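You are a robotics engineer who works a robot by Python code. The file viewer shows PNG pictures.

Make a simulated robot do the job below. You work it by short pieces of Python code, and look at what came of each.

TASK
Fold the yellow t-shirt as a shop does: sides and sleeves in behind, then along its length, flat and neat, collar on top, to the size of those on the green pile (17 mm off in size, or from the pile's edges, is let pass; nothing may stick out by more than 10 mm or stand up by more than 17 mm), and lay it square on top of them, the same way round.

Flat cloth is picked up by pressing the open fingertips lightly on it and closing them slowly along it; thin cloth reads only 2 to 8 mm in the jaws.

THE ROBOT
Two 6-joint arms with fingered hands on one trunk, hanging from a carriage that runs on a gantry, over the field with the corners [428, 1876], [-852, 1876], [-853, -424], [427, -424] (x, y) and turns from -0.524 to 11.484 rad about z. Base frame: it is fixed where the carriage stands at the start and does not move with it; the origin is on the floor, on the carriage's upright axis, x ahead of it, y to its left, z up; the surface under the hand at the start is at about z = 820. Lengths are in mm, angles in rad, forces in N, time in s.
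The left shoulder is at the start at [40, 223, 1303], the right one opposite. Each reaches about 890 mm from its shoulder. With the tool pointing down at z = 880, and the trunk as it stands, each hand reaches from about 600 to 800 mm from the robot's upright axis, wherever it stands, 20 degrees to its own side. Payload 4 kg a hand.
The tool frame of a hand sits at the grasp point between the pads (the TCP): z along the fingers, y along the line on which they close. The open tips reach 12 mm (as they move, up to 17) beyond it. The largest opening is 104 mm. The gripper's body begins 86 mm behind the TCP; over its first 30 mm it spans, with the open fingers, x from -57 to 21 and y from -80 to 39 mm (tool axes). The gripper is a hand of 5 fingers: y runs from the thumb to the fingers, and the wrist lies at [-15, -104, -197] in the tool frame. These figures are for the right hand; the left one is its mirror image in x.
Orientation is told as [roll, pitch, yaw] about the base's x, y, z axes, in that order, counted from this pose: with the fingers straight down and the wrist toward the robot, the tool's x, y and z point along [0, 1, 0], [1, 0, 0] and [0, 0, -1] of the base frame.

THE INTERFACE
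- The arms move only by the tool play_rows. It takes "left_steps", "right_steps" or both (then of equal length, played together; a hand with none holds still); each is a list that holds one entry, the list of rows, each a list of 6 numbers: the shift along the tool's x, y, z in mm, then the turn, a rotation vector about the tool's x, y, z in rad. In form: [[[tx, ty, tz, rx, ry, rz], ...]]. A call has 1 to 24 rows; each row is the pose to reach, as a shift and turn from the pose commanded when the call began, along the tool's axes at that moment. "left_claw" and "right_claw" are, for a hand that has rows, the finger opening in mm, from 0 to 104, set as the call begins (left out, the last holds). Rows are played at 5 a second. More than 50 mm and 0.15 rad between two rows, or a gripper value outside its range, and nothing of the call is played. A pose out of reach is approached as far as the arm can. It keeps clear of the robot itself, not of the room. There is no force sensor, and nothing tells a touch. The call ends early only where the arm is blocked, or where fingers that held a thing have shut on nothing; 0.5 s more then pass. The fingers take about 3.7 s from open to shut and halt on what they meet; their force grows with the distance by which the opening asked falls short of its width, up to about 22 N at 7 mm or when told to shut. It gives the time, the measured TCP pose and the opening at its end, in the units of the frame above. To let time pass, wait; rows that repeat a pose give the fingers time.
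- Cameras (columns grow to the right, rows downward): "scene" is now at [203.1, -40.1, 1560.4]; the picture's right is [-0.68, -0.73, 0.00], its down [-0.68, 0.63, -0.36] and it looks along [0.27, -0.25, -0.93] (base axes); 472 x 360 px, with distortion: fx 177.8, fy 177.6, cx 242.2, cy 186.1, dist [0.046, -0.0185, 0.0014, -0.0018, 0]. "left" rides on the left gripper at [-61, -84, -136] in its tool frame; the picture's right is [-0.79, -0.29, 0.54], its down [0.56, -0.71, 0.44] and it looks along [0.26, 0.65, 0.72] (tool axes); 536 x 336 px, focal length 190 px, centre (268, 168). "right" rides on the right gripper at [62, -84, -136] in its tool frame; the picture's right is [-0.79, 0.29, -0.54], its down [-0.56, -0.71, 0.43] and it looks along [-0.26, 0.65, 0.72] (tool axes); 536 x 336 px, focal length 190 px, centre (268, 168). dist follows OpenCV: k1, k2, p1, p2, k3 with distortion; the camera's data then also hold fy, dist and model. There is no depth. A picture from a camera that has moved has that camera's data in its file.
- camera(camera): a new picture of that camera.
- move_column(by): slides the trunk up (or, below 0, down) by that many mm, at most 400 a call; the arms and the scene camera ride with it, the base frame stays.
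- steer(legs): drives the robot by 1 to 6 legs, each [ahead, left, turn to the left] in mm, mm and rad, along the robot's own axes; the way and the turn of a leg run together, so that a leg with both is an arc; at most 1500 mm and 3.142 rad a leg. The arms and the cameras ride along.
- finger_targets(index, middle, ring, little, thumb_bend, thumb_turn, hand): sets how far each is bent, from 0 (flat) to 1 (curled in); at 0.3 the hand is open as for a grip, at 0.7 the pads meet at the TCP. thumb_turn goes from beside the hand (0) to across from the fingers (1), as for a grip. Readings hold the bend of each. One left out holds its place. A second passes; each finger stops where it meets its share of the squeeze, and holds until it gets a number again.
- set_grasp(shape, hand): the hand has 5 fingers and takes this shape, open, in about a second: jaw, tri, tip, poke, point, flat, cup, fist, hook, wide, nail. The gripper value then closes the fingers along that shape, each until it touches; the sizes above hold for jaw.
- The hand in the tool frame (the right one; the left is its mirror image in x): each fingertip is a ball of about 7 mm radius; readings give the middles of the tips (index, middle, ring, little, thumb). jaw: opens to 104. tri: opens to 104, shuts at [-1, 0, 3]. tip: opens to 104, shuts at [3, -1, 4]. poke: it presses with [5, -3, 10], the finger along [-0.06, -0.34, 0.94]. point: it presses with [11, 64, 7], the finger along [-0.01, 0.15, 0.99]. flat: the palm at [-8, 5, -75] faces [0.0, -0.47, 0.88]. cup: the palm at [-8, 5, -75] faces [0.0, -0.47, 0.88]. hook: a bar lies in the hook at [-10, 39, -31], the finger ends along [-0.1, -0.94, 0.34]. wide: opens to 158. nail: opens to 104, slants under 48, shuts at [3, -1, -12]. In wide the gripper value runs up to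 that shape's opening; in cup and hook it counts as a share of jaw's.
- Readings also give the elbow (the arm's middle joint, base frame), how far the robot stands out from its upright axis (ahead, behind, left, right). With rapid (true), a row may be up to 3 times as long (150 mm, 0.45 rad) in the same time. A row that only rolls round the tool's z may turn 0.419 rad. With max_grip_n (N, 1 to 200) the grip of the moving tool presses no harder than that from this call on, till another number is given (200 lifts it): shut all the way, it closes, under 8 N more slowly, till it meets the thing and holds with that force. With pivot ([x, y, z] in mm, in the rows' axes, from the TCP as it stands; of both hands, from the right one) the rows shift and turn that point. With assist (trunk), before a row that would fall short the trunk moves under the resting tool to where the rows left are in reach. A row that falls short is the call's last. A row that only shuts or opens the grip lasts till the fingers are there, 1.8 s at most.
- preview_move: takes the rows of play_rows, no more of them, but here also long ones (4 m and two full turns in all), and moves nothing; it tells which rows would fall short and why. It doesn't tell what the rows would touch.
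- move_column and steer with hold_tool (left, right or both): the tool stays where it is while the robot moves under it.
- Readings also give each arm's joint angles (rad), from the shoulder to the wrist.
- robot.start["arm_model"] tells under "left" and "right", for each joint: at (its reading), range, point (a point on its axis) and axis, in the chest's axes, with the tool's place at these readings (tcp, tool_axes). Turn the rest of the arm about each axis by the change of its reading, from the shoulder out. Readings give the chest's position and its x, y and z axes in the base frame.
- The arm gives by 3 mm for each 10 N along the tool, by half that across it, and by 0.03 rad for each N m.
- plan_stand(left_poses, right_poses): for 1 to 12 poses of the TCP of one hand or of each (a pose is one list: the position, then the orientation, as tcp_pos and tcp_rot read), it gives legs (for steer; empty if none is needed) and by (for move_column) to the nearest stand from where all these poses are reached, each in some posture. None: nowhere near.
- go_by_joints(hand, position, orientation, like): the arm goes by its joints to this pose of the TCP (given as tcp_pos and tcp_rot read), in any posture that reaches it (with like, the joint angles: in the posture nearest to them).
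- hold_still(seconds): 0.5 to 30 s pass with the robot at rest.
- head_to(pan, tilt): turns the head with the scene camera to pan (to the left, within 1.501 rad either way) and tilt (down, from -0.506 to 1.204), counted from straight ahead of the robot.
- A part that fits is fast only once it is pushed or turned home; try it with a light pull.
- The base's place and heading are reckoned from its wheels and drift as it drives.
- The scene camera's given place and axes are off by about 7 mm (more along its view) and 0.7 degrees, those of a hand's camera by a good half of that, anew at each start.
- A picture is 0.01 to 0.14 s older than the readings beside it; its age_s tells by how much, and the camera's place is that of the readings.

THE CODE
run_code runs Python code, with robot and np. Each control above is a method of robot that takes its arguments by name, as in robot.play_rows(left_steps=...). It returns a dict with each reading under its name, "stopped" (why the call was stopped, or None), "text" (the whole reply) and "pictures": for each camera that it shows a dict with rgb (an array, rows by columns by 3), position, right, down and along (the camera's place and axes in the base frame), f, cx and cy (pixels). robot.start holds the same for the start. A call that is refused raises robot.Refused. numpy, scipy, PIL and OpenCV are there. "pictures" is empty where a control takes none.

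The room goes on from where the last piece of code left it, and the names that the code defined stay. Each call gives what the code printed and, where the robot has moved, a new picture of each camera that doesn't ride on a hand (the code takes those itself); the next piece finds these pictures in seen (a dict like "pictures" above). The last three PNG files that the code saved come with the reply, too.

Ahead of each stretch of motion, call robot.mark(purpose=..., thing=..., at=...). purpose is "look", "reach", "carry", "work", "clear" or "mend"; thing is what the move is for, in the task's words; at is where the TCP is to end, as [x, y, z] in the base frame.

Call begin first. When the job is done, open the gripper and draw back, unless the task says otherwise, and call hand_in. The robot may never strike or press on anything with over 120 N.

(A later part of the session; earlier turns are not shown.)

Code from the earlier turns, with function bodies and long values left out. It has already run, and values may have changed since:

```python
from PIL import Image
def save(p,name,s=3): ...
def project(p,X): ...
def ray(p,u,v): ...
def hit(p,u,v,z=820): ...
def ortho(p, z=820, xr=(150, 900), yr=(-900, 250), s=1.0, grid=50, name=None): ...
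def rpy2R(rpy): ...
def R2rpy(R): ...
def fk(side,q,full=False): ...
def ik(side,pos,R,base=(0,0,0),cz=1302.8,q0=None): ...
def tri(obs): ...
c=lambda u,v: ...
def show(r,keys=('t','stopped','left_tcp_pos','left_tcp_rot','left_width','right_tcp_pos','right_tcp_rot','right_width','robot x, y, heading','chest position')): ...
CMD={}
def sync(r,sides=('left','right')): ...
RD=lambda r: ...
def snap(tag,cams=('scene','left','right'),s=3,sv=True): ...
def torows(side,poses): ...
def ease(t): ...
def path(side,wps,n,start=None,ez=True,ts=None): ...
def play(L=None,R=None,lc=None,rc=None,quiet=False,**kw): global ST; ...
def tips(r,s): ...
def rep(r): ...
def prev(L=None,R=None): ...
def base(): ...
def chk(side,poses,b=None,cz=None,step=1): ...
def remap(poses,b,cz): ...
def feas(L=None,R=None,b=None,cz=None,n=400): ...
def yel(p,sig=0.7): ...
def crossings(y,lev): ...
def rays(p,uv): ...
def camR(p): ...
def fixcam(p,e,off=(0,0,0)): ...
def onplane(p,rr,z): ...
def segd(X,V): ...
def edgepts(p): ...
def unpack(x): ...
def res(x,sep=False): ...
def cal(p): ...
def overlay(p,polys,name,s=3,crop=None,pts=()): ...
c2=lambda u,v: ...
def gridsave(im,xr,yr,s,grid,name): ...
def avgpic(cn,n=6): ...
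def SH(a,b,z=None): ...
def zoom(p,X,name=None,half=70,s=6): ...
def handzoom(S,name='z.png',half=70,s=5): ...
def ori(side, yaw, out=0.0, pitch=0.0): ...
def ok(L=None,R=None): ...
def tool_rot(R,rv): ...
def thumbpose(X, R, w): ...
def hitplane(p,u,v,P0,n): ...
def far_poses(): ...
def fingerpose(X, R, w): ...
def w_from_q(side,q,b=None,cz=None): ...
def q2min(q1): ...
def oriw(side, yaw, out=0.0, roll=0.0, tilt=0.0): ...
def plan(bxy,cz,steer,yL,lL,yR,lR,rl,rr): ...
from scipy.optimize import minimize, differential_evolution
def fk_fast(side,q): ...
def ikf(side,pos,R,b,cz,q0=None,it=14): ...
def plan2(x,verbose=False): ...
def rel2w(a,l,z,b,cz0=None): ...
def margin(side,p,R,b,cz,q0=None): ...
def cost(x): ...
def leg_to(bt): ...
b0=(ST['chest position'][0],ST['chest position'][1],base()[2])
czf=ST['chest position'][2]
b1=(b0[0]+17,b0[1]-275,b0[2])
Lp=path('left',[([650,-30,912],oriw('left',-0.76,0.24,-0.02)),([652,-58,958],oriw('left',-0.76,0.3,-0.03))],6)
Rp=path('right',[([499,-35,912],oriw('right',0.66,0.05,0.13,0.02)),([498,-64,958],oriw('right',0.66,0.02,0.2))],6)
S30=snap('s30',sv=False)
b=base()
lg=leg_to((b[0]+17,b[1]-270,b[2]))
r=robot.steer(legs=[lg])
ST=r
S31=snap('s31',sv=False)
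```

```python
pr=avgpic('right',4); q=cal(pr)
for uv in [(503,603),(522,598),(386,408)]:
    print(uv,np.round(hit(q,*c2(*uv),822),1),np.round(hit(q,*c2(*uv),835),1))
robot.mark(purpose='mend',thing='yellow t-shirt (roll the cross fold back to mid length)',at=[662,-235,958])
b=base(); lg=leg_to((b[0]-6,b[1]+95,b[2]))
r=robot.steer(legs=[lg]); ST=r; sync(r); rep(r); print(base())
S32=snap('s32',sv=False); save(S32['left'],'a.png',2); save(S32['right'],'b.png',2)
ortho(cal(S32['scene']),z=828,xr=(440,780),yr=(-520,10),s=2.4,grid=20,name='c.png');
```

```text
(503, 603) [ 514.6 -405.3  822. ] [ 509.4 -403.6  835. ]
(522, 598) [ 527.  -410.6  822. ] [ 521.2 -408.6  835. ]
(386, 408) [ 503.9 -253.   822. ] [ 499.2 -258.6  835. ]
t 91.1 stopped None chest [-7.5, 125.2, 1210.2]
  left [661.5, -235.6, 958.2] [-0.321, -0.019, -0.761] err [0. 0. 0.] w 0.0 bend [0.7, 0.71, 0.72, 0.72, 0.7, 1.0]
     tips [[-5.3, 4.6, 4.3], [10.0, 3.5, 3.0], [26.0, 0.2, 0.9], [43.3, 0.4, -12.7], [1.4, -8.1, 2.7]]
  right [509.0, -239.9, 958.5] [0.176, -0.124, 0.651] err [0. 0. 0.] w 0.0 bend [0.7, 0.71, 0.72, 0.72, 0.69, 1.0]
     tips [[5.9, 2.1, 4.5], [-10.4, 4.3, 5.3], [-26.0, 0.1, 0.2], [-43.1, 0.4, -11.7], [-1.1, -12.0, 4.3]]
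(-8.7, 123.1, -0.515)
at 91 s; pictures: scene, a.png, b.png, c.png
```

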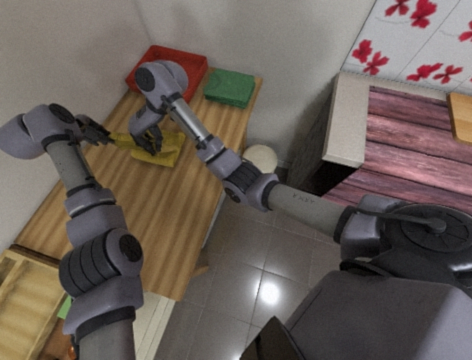

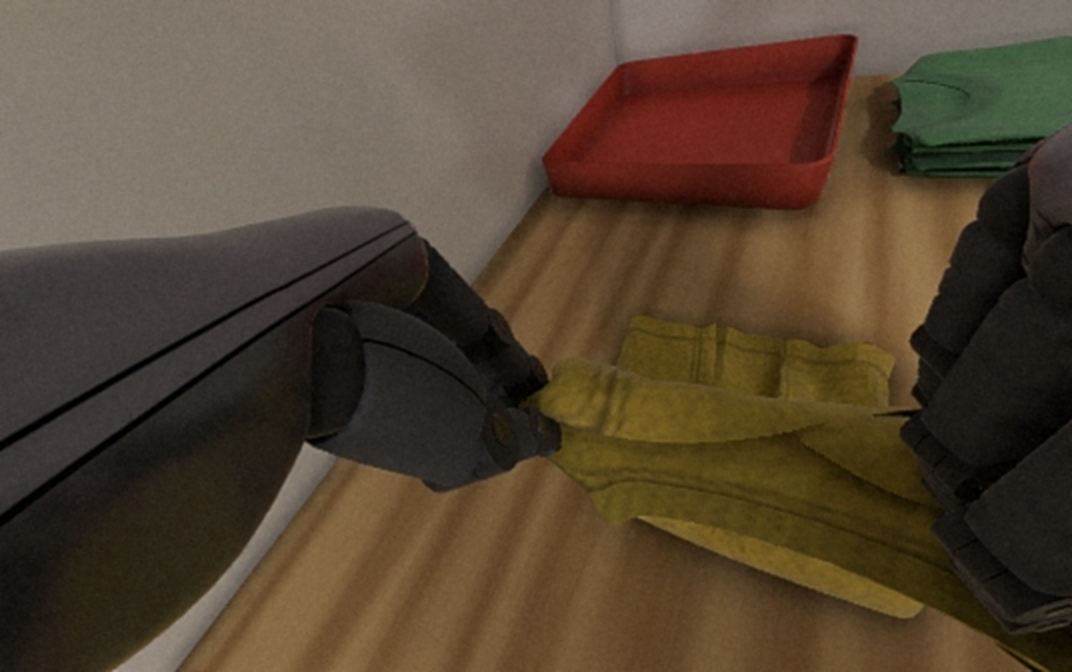

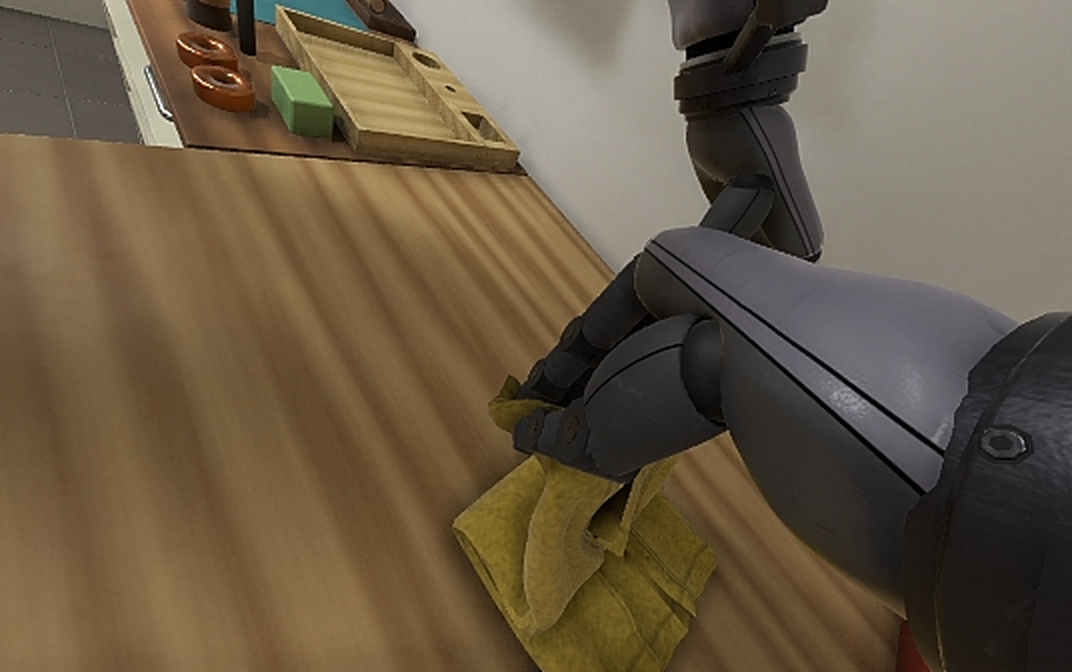

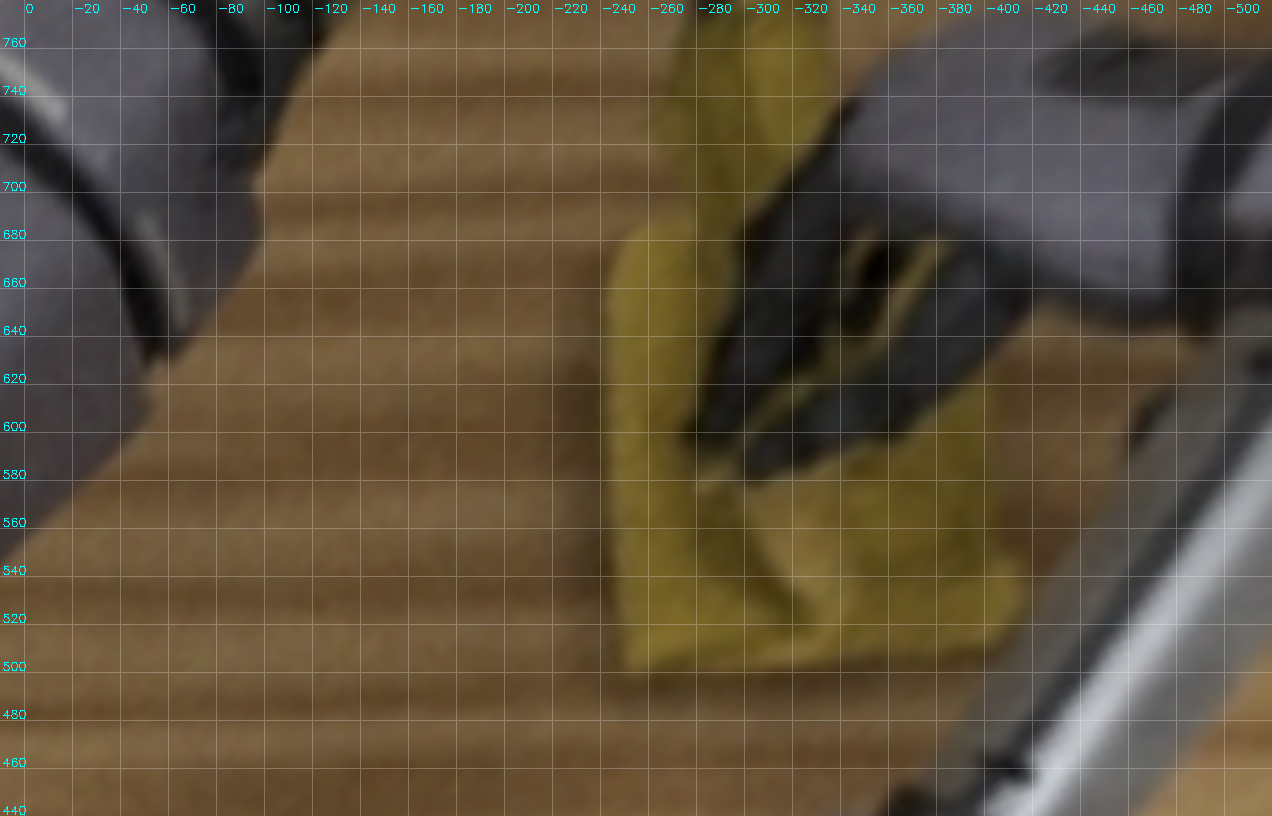

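```python
Hh=base()[2]
def margin(side,p,R,b,cz,q0=None):
    q,e,_=ikf(side,p,R,b,cz,q0,it=30)
    return min(q[1]-q2min(q[0]),(q[3]-0.4)*0.2,(q[5]+1.98)*0.4)-min(e,100)*0.01,q
def plan3(x,verbose=False):
    bx0,by0,cz,lA,tA,rA,tRA,lE,tE,rE=x
    Ls=[([661,-236,1052],oriw('left',-0.76,lA,0,tA)),([659,-190,1008],oriw('left',-0.76,lA,0,tA)),([674,-380,852],oriw('left',-0.76,lE,0,tE))]
    Rs=[([509,-240,1052],oriw('right',0.66,0.0,rA,tRA)),([506,-195,1008],oriw('right',0.66,0.0,rA,tRA)),([521,-385,852],oriw('right',0.66,0,rE))]
    out=[]
    for side,S in(('left',Ls),('right',Rs)):
        for p,R in S:
            m,q=margin(side,p,R,(bx0,by0,Hh),cz); out.append(m)
            if verbose: print(side,p,np.round(q,2),round(m,2))
    return np.array(out)
def cost(x):
    m=plan3(x); return -min(m.min(),0.04)*3-0.03*x[9]+0.03*(x[4]+x[8]+x[6])+0.01*(x[3]+x[7])
bds=[(-40,120),(-60,140),(1180,1400),(0,0.45),(-0.2,0.3),(0,0.6),(0,0.4),(0,0.45),(-0.2,0.3),(0.2,0.7)]
res_=differential_evolution(cost,bds,maxiter=50,popsize=7,seed=3,polish=False)
X3=res_.x; print(np.round(X3,2),res_.fun); plan3(X3,True); print(ST['chest position'])
```

```text
[  27.62   33.45 1180.57    0.37   -0.19    0.58    0.08    0.45    0.3     0.64] -0.12562133003520495
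left [661, -236, 1052] [ 1.2  -0.2   0.    1.08  0.26 -1.81  0.21] 0.07
left [659, -190, 1008] [ 1.03 -0.14  0.    1.28  0.3  -1.87  0.17] 0.04
left [674, -380, 852] [ 0.98 -0.31  0.    0.65  0.37 -0.73 -0.14] 0.04
right [509, -240, 1052] [ 0.82 -0.14  0.    1.68  1.1  -1.86 -0.18] 0.05
right [506, -195, 1008] [ 0.69 -0.28  0.    1.75  0.94 -1.87 -0.26] 0.04
right [521, -385, 852] [ 1.03  0.1   0.    0.61  1.19 -1.64 -0.98] 0.04
[-7.5, 125.2, 1210.2]
at 91 s; pictures: none, as the robot has not moved
```

```python
bn=(ST['chest position'][0],ST['chest position'][1],Hh); cz=ST['chest position'][2]
for s,p,R in (('left',[661,-228,1050],oriw('left',-0.76,0.3,0,0.05)),('right',[509,-232,1050],oriw('right',0.66,0,0.3,0.1)),('left',[659,-190,1008],oriw('left',-0.76,0.3,0,-0.05)),('right',[506,-195,1008],oriw('right',0.66,0,0.45,0.1))):
    print(s,p,margin(s,p,R,bn,cz))
Lp=path('left',[([661,-236,1010],oriw('left',-0.76,0.3,0,0.05)),([660,-226,1050],oriw('left',-0.76,0.3,0,0.08))],6)
Rp=path('right',[([508,-240,1010],oriw('right',0.66,0,0.25,0.06)),([507,-231,1050],oriw('right',0.66,0,0.3,0.1))],6)
ok(Lp,Rp); r=play(Lp,Rp)
S33=snap('s33',sv=False); save(S33['left'],'a.png',2); save(S33['right'],'b.png',2)
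ortho(cal(S33['scene']),z=828,xr=(440,780),yr=(-520,10),s=2.4,grid=20,name='c.png');
```

```text
left [661, -228, 1050] (np.float64(0.06934882140509106), array([ 1.23146237, -0.28037606,  0.        ,  0.80376022,  0.15967052, -1.34051766,  0.10126886]))
right [509, -232, 1050] (np.float64(0.049477605025361616), array([ 0.96933208, -0.08514181,  0.        ,  1.38686012,  0.90819171, -1.85598387, -0.51060779]))
left [659, -190, 1008] (np.float64(0.09486966741355274), array([ 1.15111796, -0.23826239,  0.        ,  0.87461829,  0.17618543, -1.43785138,  0.0817512 ]))
right [506, -195, 1008] (np.float64(0.08239089986430559), array([ 0.83785825, -0.10416211,  0.        ,  1.43200258,  0.99269917, -1.77384398, -0.47767163]))
t 96.8 stopped None chest [-7.6, 125.6, 1210.2]
  left [659.4, -224.9, 1049.0] [-0.304, -0.072, -0.756] err [-0.6  1.1 -1. ] w 0.0 bend [0.7, 0.71, 0.72, 0.72, 0.7, 1.0]
     tips [[-5.3, 4.6, 4.3], [10.0, 3.5, 3.0], [26.0, 0.2, 0.9], [43.3, 0.4, -12.7], [1.4, -8.1, 2.7]]
  right [507.0, -230.5, 1049.9] [0.246, -0.279, 0.616] err [ 0.   0.5 -0.1] w 0.0 bend [0.7, 0.71, 0.72, 0.72, 0.69, 1.0]
     tips [[5.9, 2.1, 4.5], [-10.4, 4.3, 5.3], [-26.0, 0.1, 0.2], [-43.1, 0.4, -11.7], [-1.1, -12.0, 4.3]]
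at 97 s; pictures: scene, a.png, b.png, c.png
```

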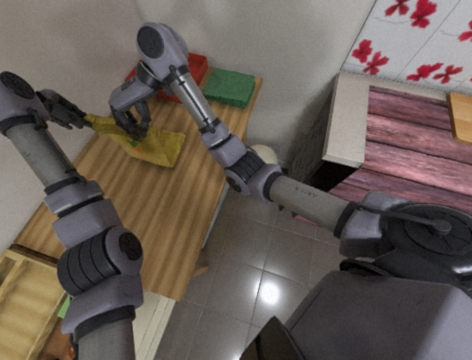

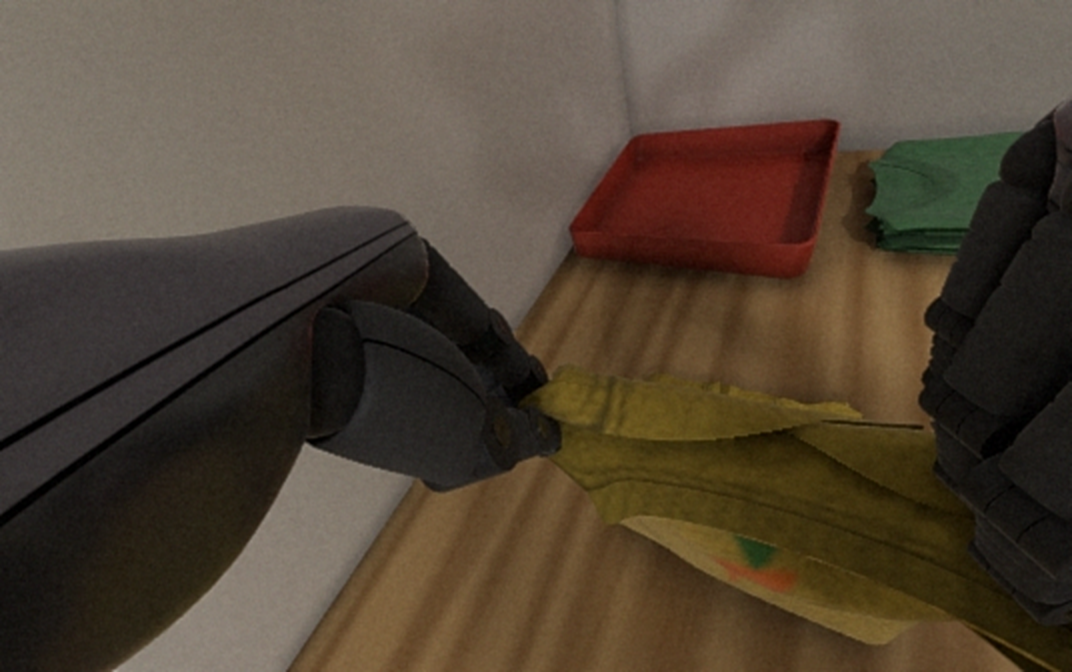

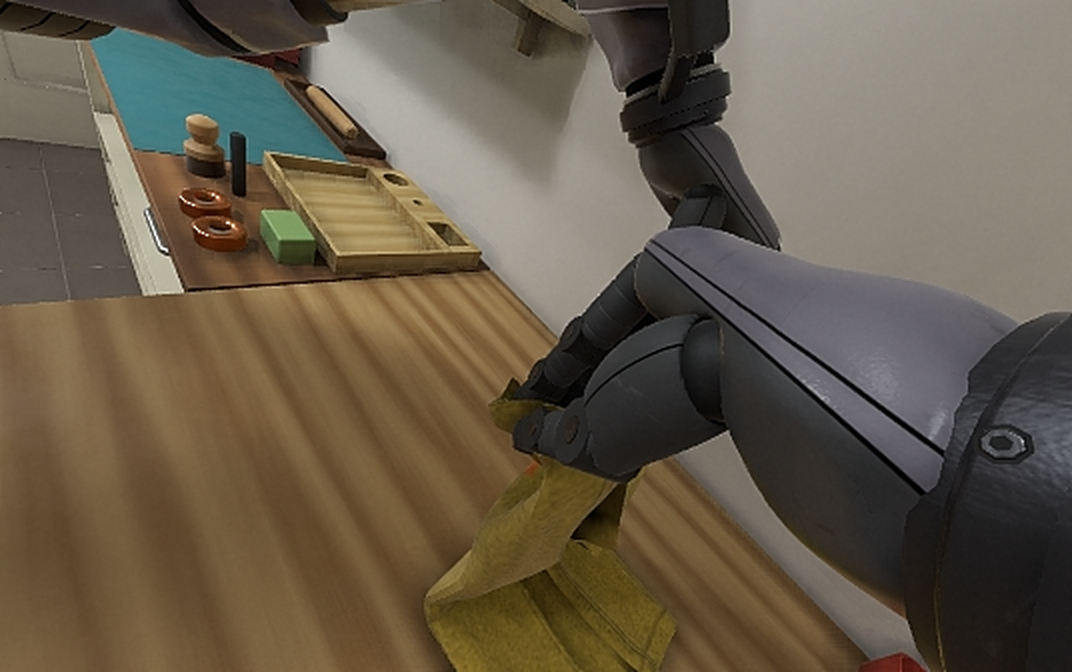

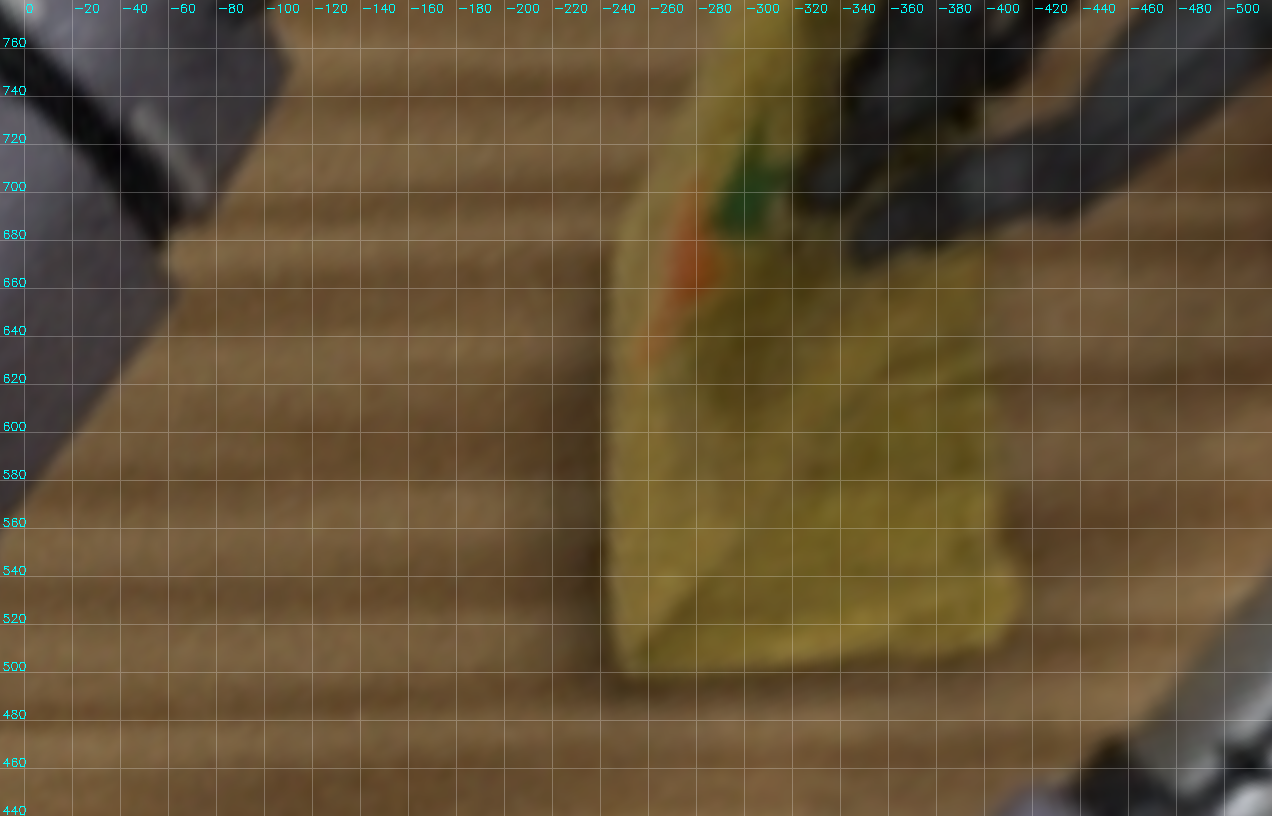

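```python
Lp=path('left',[([657,-185,1025],oriw('left',-0.76,0.28,0,0.0)),([655,-148,975],oriw('left',-0.76,0.25,0,-0.05))],7)
Rp=path('right',[([504,-190,1025],oriw('right',0.66,0,0.4,0.1)),([502,-153,975],oriw('right',0.66,0,0.45,0.1))],7)
print([round(float(margin('right',p,R,bn,cz)[0]),2) for p,R in Rp])
ok(Lp,Rp); r=play(Lp,Rp)
S34=snap('s34',sv=False); save(S34['left'],'a.png',2); save(S34['right'],'b.png',2)
ortho(cal(S34['scene']),z=828,xr=(440,780),yr=(-520,10),s=2.4,grid=20,name='c.png');
```

```text
[0.05, 0.05, 0.06, 0.07, 0.07, 0.08, 0.09]
t 99.4 stopped None chest [-7.6, 125.4, 1210.3]
  left [654.5, -147.3, 974.7] [-0.251, 0.051, -0.759] err [-0.5  0.7 -0.3] w 0.0 bend [0.7, 0.71, 0.72, 0.72, 0.7, 1.0]
     tips [[-5.7, 3.8, 5.3], [10.0, 3.5, 3.0], [26.0, 0.2, 0.9], [43.3, 0.4, -12.7], [0.7, -6.9, 2.7]]
  right [502.1, -152.5, 975.3] [0.372, -0.365, 0.572] err [0.1 0.5 0.3] w 0.0 bend [0.7, 0.71, 0.72, 0.72, 0.69, 1.0]
     tips [[5.9, 2.1, 4.5], [-10.4, 4.3, 5.3], [-26.0, 0.1, 0.2], [-43.1, 0.4, -11.7], [-1.1, -12.0, 4.3]]
at 100 s; pictures: scene, a.png, b.png, c.png
```

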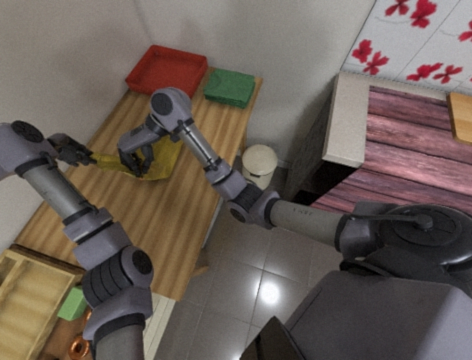

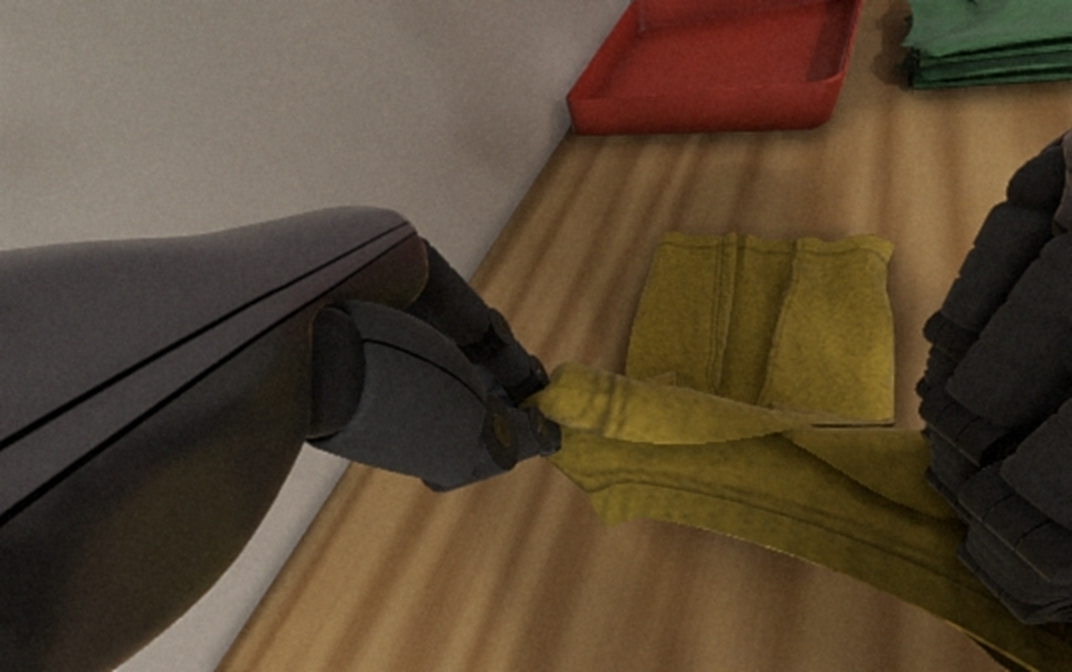

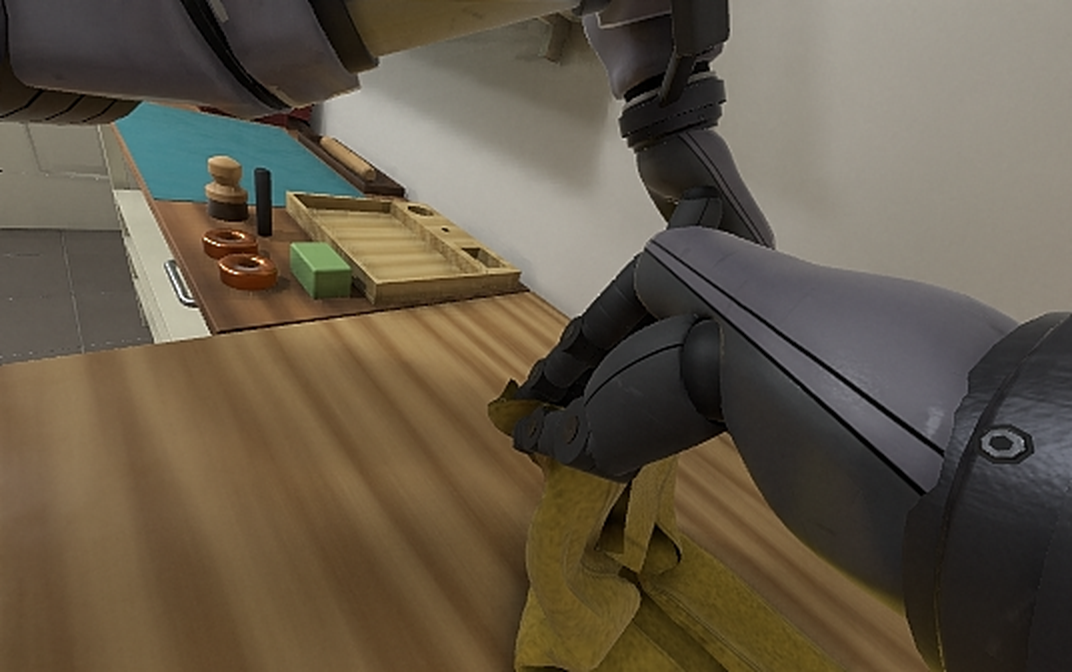

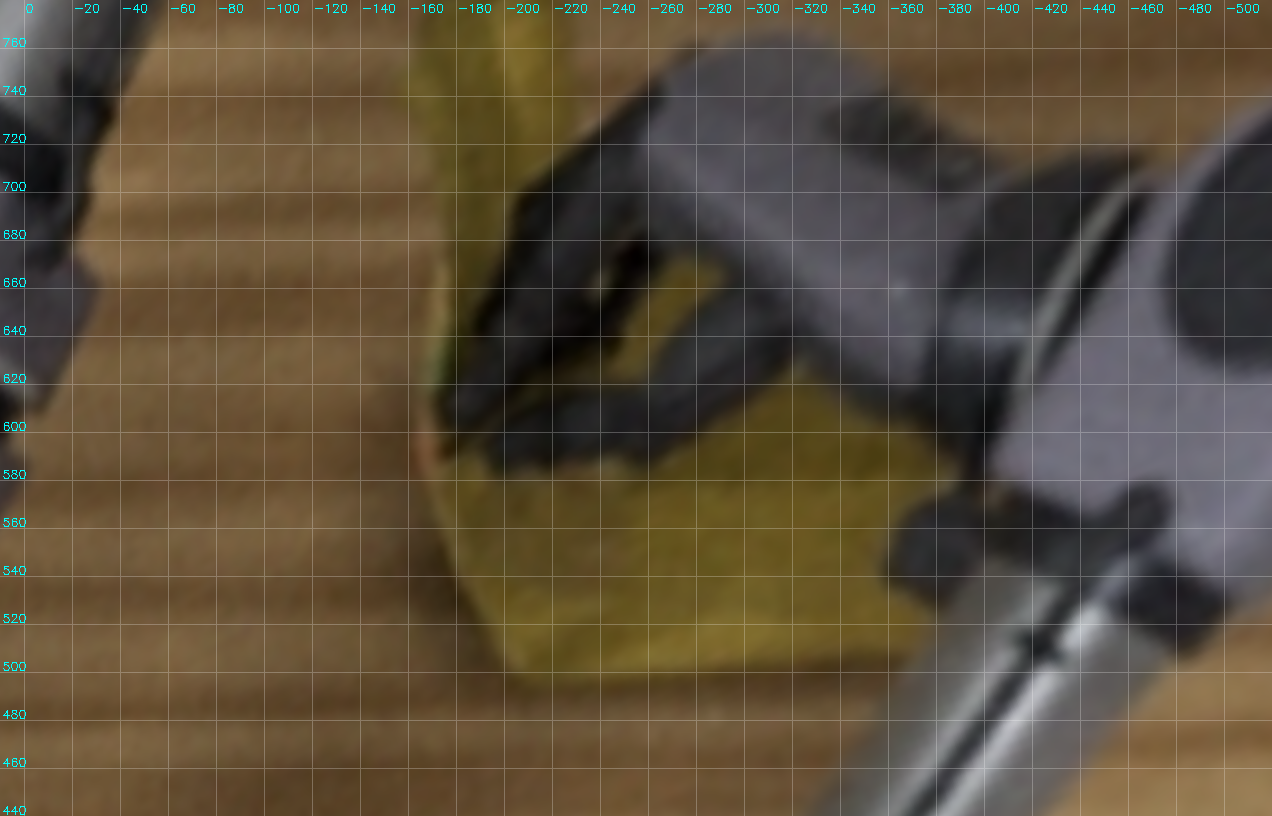

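```python
robot.mark(purpose='work',thing='yellow t-shirt (fold along its length)',at=[674,-375,852])
Lp=path('left',[([659,-205,968],oriw('left',-0.76,0.32,0,0.05)),([663,-268,935],oriw('left',-0.76,0.42,0,0.15))],7)
Rp=path('right',[([506,-210,968],oriw('right',0.66,0,0.42,0.08)),([510,-273,935],oriw('right',0.66,0,0.42,0.05))],7)
print([round(float(margin('right',p,R,bn,cz)[0]),2) for p,R in Rp],[round(float(margin('left',p,R,bn,cz)[0]),2) for p,R in Lp])
ok(Lp,Rp); r=play(Lp,Rp)
S35=snap('s35',sv=False); save(S35['left'],'a.png',2); save(S35['right'],'b.png',2)
ortho(cal(S35['scene']),z=828,xr=(440,780),yr=(-520,10),s=2.4,grid=20,name='c.png');
```

```text
[0.09, 0.09, 0.09, 0.1, 0.1, 0.11, 0.12] [0.13, 0.11, 0.1, 0.09, 0.07, 0.04, 0.02]
t 101.6 stopped None chest [-7.7, 125.6, 1210.2]
  left [662.7, -268.2, 934.9] [-0.422, -0.15, -0.756] err [-0.3 -0.2 -0.1] w 0.0 bend [0.7, 0.71, 0.72, 0.72, 0.7, 1.0]
     tips [[-5.6, 3.9, 4.0], [10.0, 3.5, 3.0], [26.0, 0.2, 0.9], [43.3, 0.4, -12.7], [0.7, -6.9, 2.7]]
  right [510.1, -272.9, 935.9] [0.347, -0.304, 0.595] err [0.1 0.1 0.9] w 0.0 bend [0.7, 0.71, 0.72, 0.72, 0.69, 1.0]
     tips [[5.9, 2.1, 4.5], [-10.4, 4.3, 5.3], [-26.0, 0.1, 0.2], [-43.1, 0.4, -11.7], [-1.1, -12.0, 4.3]]
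at 102 s; pictures: scene, a.png, b.png, c.png
```

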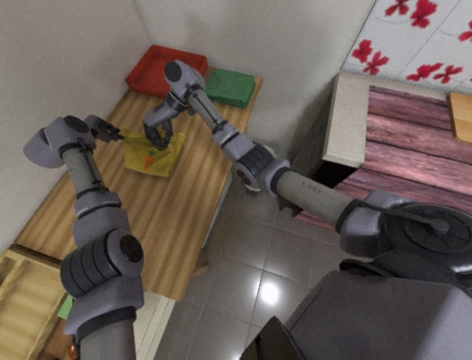

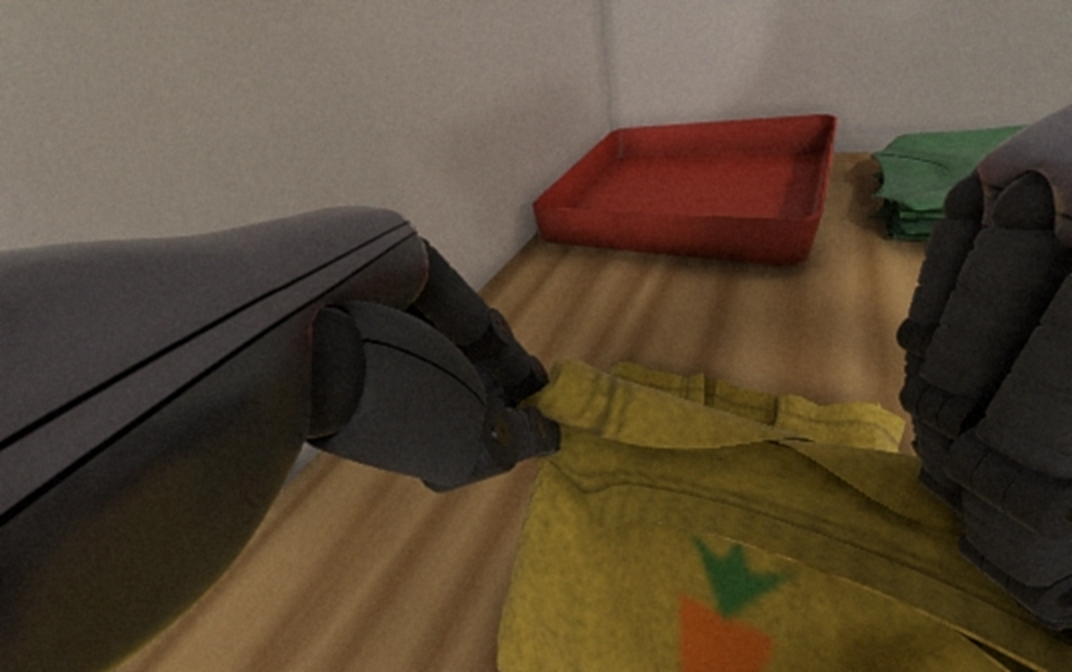

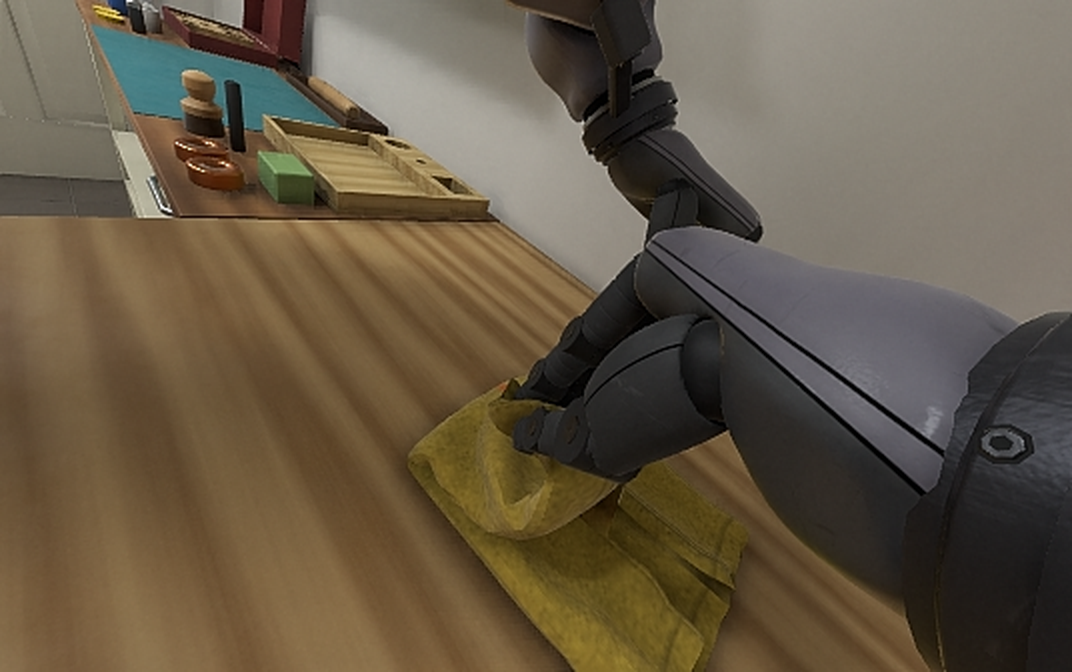

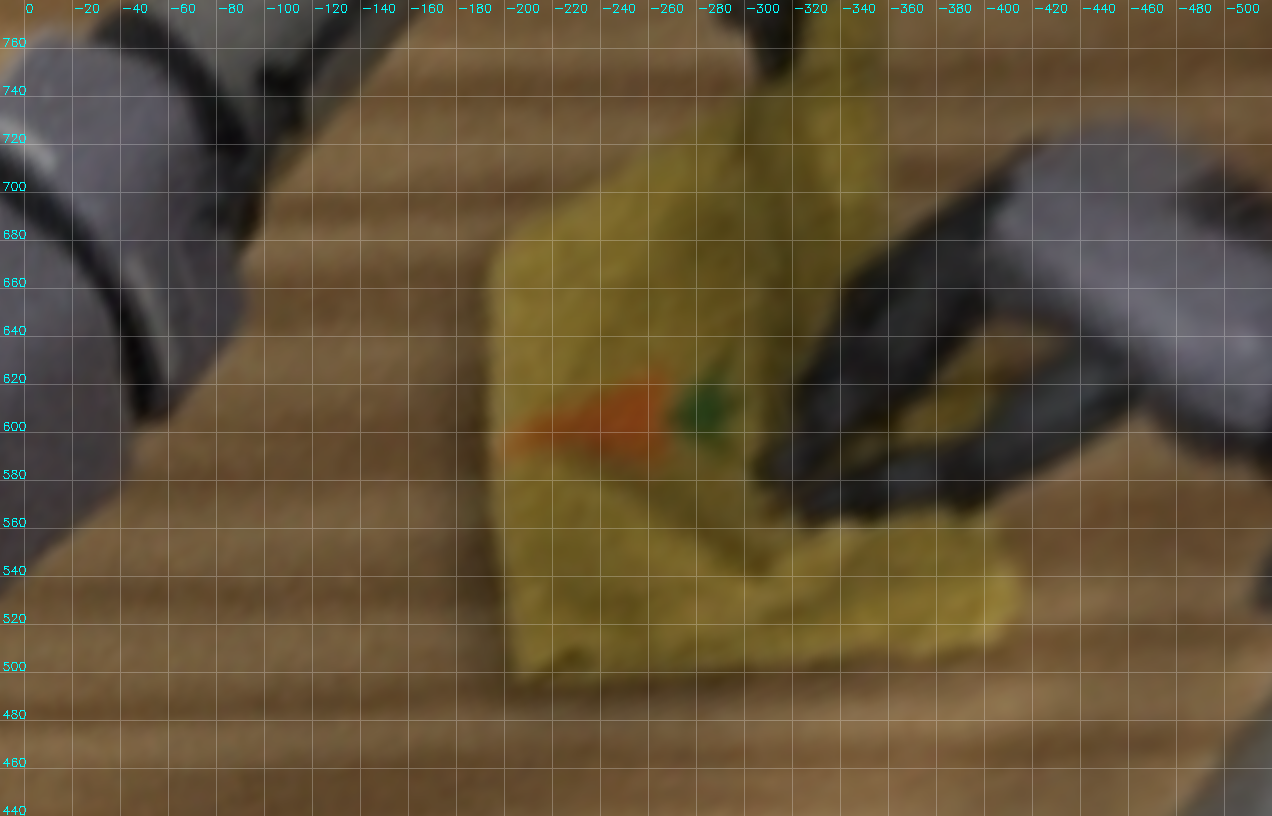

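```python
def plan4(x,verbose=False):
    bx0,by0,lE,tE,rE=x; out=[]
    for side,p,R in (('left',*CMD['left']),('right',*CMD['right']),('left',[676,-400,850],oriw('left',-0.76,lE,0,tE)),('right',[522,-400,850],oriw('right',0.66,0,rE))):
        m,q=margin(side,p,R,(bx0,by0,Hh),cz); out.append(m)
        if verbose: print(side,np.round(p),np.round(q,2),round(m,2))
    return np.array(out)
def cost(x):
    m=plan4(x); return -min(m.min(),0.05)*3-0.03*x[4]+0.06*x[3]+0.02*x[2]
res_=differential_evolution(cost,[(-20,120),(-100,100),(0,0.45),(-0.4,0.3),(0.2,0.7)],maxiter=30,popsize=8,seed=3,polish=False)
X4=res_.x; print(np.round(X4,2)); plan4(X4,True)
```

```text
[39.92 -6.69  0.43  0.19  0.69]
left [ 663. -268.  935.] [ 0.69 -0.19  0.    1.48  0.33 -1.41  0.01] 0.13
right [ 510. -273.  935.] [ 0.59 -0.24  0.    1.65  0.8  -1.84 -0.55] 0.05
left [ 676 -400  850] [ 0.95 -0.3   0.    0.65  0.32 -0.81 -0.09] 0.05
right [ 522 -400  850] [ 0.91  0.09  0.    0.71  1.24 -1.63 -0.96] 0.06
at 102 s; pictures: none, as the robot has not moved
```

```python
b=base(); cp=ST['chest position']; lg=leg_to((b[0]+40-cp[0],b[1]-7-cp[1],b[2])); print(lg)
r=robot.steer(legs=[lg],hold_tool='both'); ST=r; rep(r); sync(r); print(base())
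bn=(ST['chest position'][0],ST['chest position'][1],base()[2]); cz=ST['chest position'][2]
Lp=path('left',[([667,-315,905],oriw('left',-0.76,0.33,0,0.05)),([671,-355,868],oriw('left',-0.76,0.33,0,0.05))],7)
Rp=path('right',[([513,-320,905],oriw('right',0.66,0,0.52,0.02)),([517,-358,868],oriw('right',0.66,0,0.62))],7)
print([round(float(margin('right',p,R,bn,cz)[0]),2) for p,R in Rp],[round(float(margin('left',p,R,bn,cz)[0]),2) for p,R in Lp])
ok(Lp,Rp); r=play(Lp,Rp)
S36=snap('s36',sv=False); save(S36['left'],'a.png',2); save(S36['right'],'b.png',2)
ortho(cal(S36['scene']),z=835,xr=(440,780),yr=(-520,-100),s=3,grid=20,name='c.png');
```

```text
[106.82308383580573, -91.90690267770108, 0.0]
t 106.0 stopped None chest [37.4, -7.2, 1210.2]
  left [660.1, -267.6, 934.7] [-0.421, -0.15, -0.756] err [-2.9  0.4 -0.3] w 0.0 bend [0.7, 0.71, 0.72, 0.72, 0.7, 1.0]
     tips [[-5.6, 3.9, 4.0], [10.0, 3.5, 3.0], [26.0, 0.2, 0.9], [43.3, 0.4, -12.7], [0.7, -6.9, 2.7]]
  right [508.2, -272.5, 935.2] [0.347, -0.304, 0.595] err [-1.8  0.5  0.2] w 0.0 bend [0.7, 0.71, 0.72, 0.72, 0.69, 1.0]
     tips [[5.9, 2.1, 4.5], [-10.4, 4.3, 5.3], [-26.0, 0.1, 0.2], [-43.1, 0.4, -11.7], [-1.1, -12.0, 4.3]]
(37.5, -5.3, -0.523)
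[0.06, 0.07, 0.09, 0.1, 0.11, 0.12, 0.12] [0.13, 0.11, 0.09, 0.08, 0.07, 0.06, 0.06]
t 108.0 stopped None chest [37.4, -7.2, 1210.2]
  left [670.3, -355.4, 867.7] [-0.33, -0.047, -0.763] err [-0.7 -0.4 -0.3] w 0.0 bend [0.7, 0.71, 0.72, 0.72, 0.7, 1.0]
     tips [[-5.6, 3.9, 4.0], [10.0, 3.5, 3.0], [26.0, 0.2, 0.9], [43.3, 0.4, -12.7], [0.7, -6.9, 2.7]]
  right [517.2, -357.6, 868.0] [0.517, -0.361, 0.562] err [ 0.2  0.4 -0. ] w 0.0 bend [0.7, 0.71, 0.72, 0.72, 0.69, 1.0]
     tips [[5.9, 2.1, 4.5], [-10.4, 4.3, 5.3], [-26.0, 0.1, 0.2], [-43.1, 0.4, -11.7], [-1.1, -12.0, 4.3]]
at 108 s; pictures: scene, a.png, b.png, c.png
```

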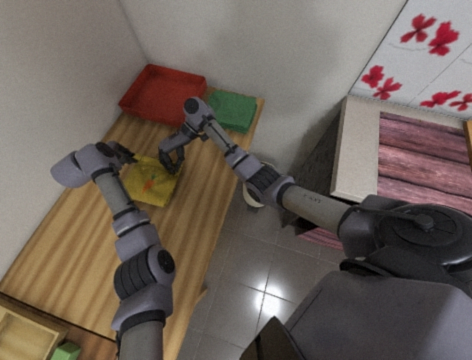

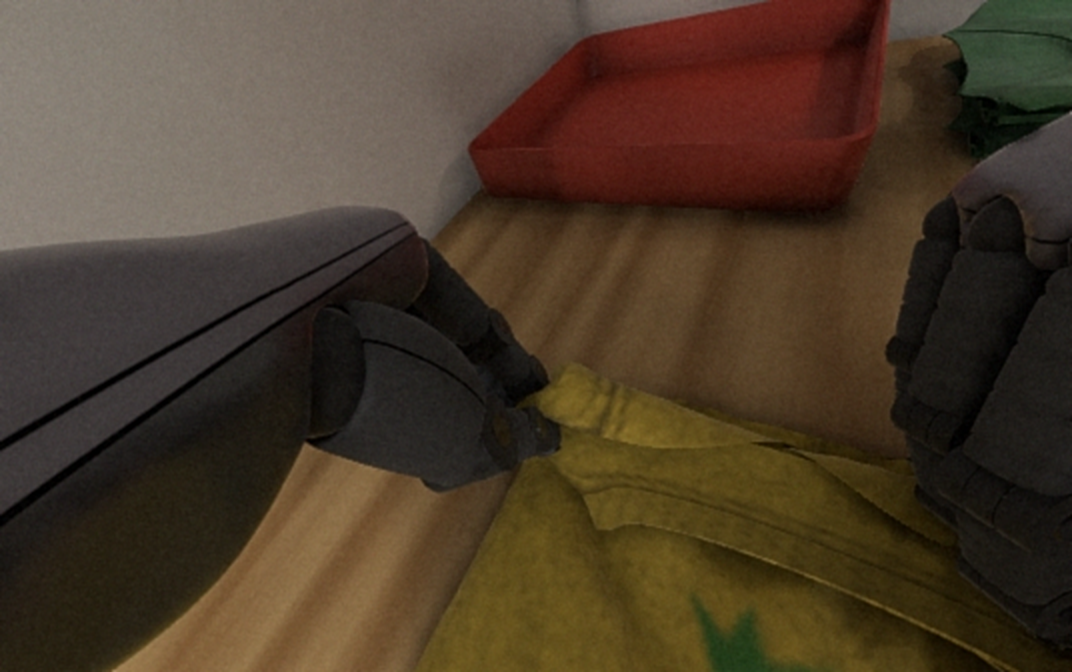

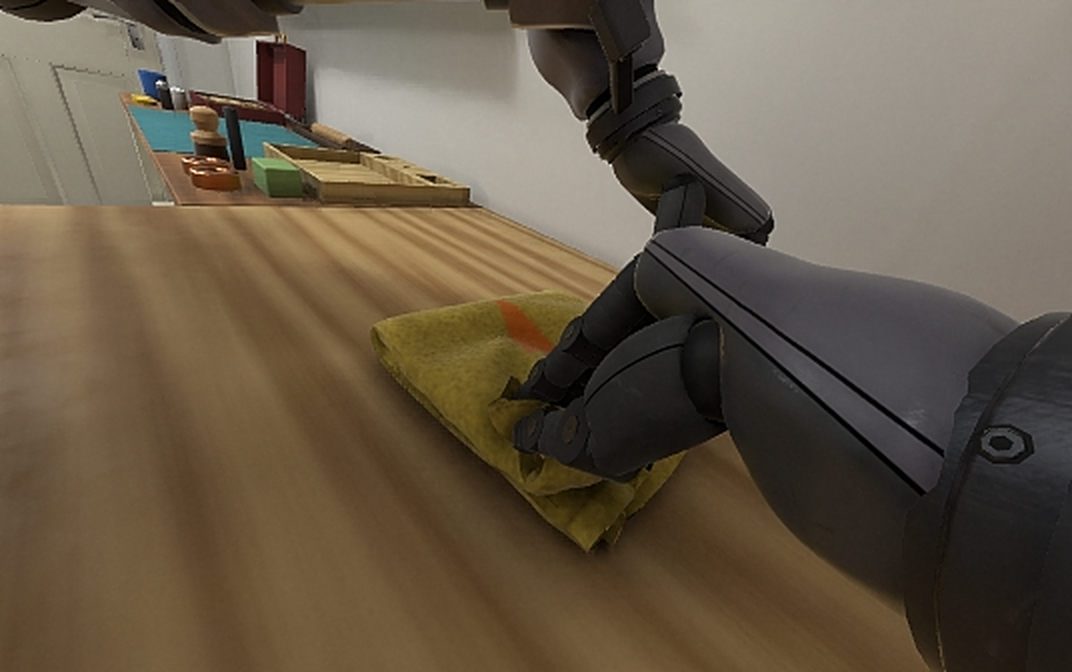

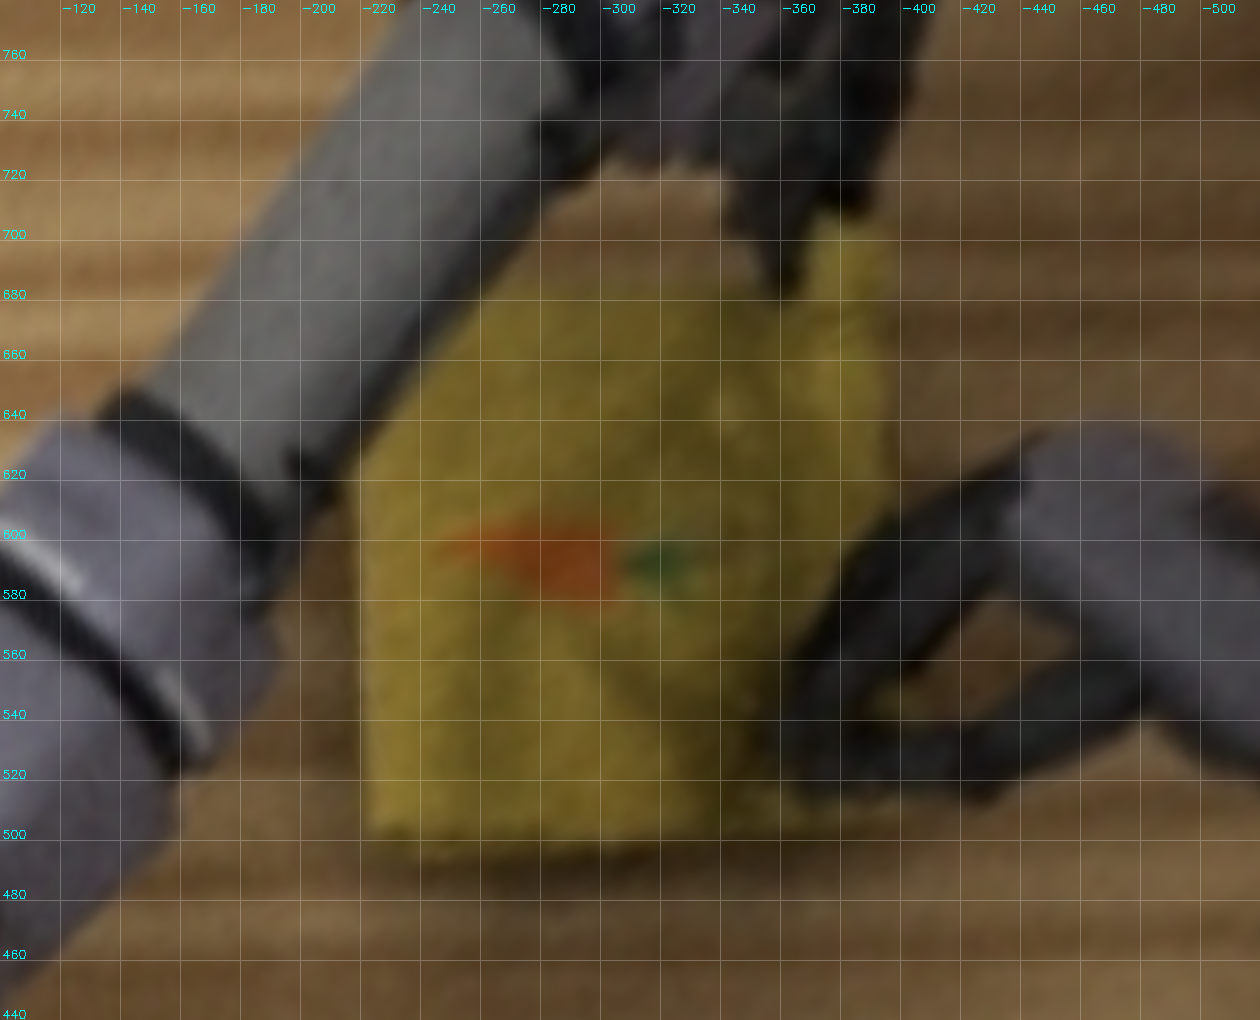

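```python
pr=avgpic('right',4); pl=avgpic('left',6); q=cal(pr); ql=cal(pl)
for uv in [(588,553),(610,543),(372,330),(385,368)]:
    print(uv,np.round(hit(q,*c2(*uv),821),1),np.round(hit(q,*c2(*uv),830),1),np.round(hit(q,*c2(*uv),842),1))
for uv in [(600,528),(580,366),(720,545),(735,655)]:
    print('L',uv,np.round(hit(ql,*c2(*uv),845),1),np.round(hit(ql,*c2(*uv),865),1))
Image.fromarray(pr['rgb']).crop((170,130,370,290)).resize((1200,960),Image.LANCZOS).save('a.png')
Image.fromarray((np.clip(pl['rgb']*1.6,0,255)).astype(np.uint8)).crop((200,150,536,336)).resize((1344,744),Image.LANCZOS).save('b.png')
```

```text
(588, 553) [ 515.2 -405.4  821. ] [ 509.1 -407.4  830. ] [ 500.9 -410.1  842. ]
(610, 543) [ 527.2 -408.8  821. ] [ 520.3 -410.6  830. ] [ 511.3 -413.   842. ]
(372, 330) [ 514.  -190.7  821. ] [ 508.  -205.1  830. ] [ 499.9 -224.3  842. ]
(385, 368) [ 501.2 -239.9  821. ] [ 495.9 -251.5  830. ] [ 488.8 -266.9  842. ]
L (600, 528) [ 635.5 -330.5  845. ] [ 631.1 -327.5  865. ]
L (580, 366) [ 673.6 -394.5  845. ] [ 664.2 -383.2  865. ]
L (720, 545) [ 597.1 -343.   845. ] [ 597.6 -338.4  865. ]
L (735, 655) [ 587.  -316.2  845. ] [ 588.8 -315.   865. ]
at 108 s; pictures: a.png, b.png
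```

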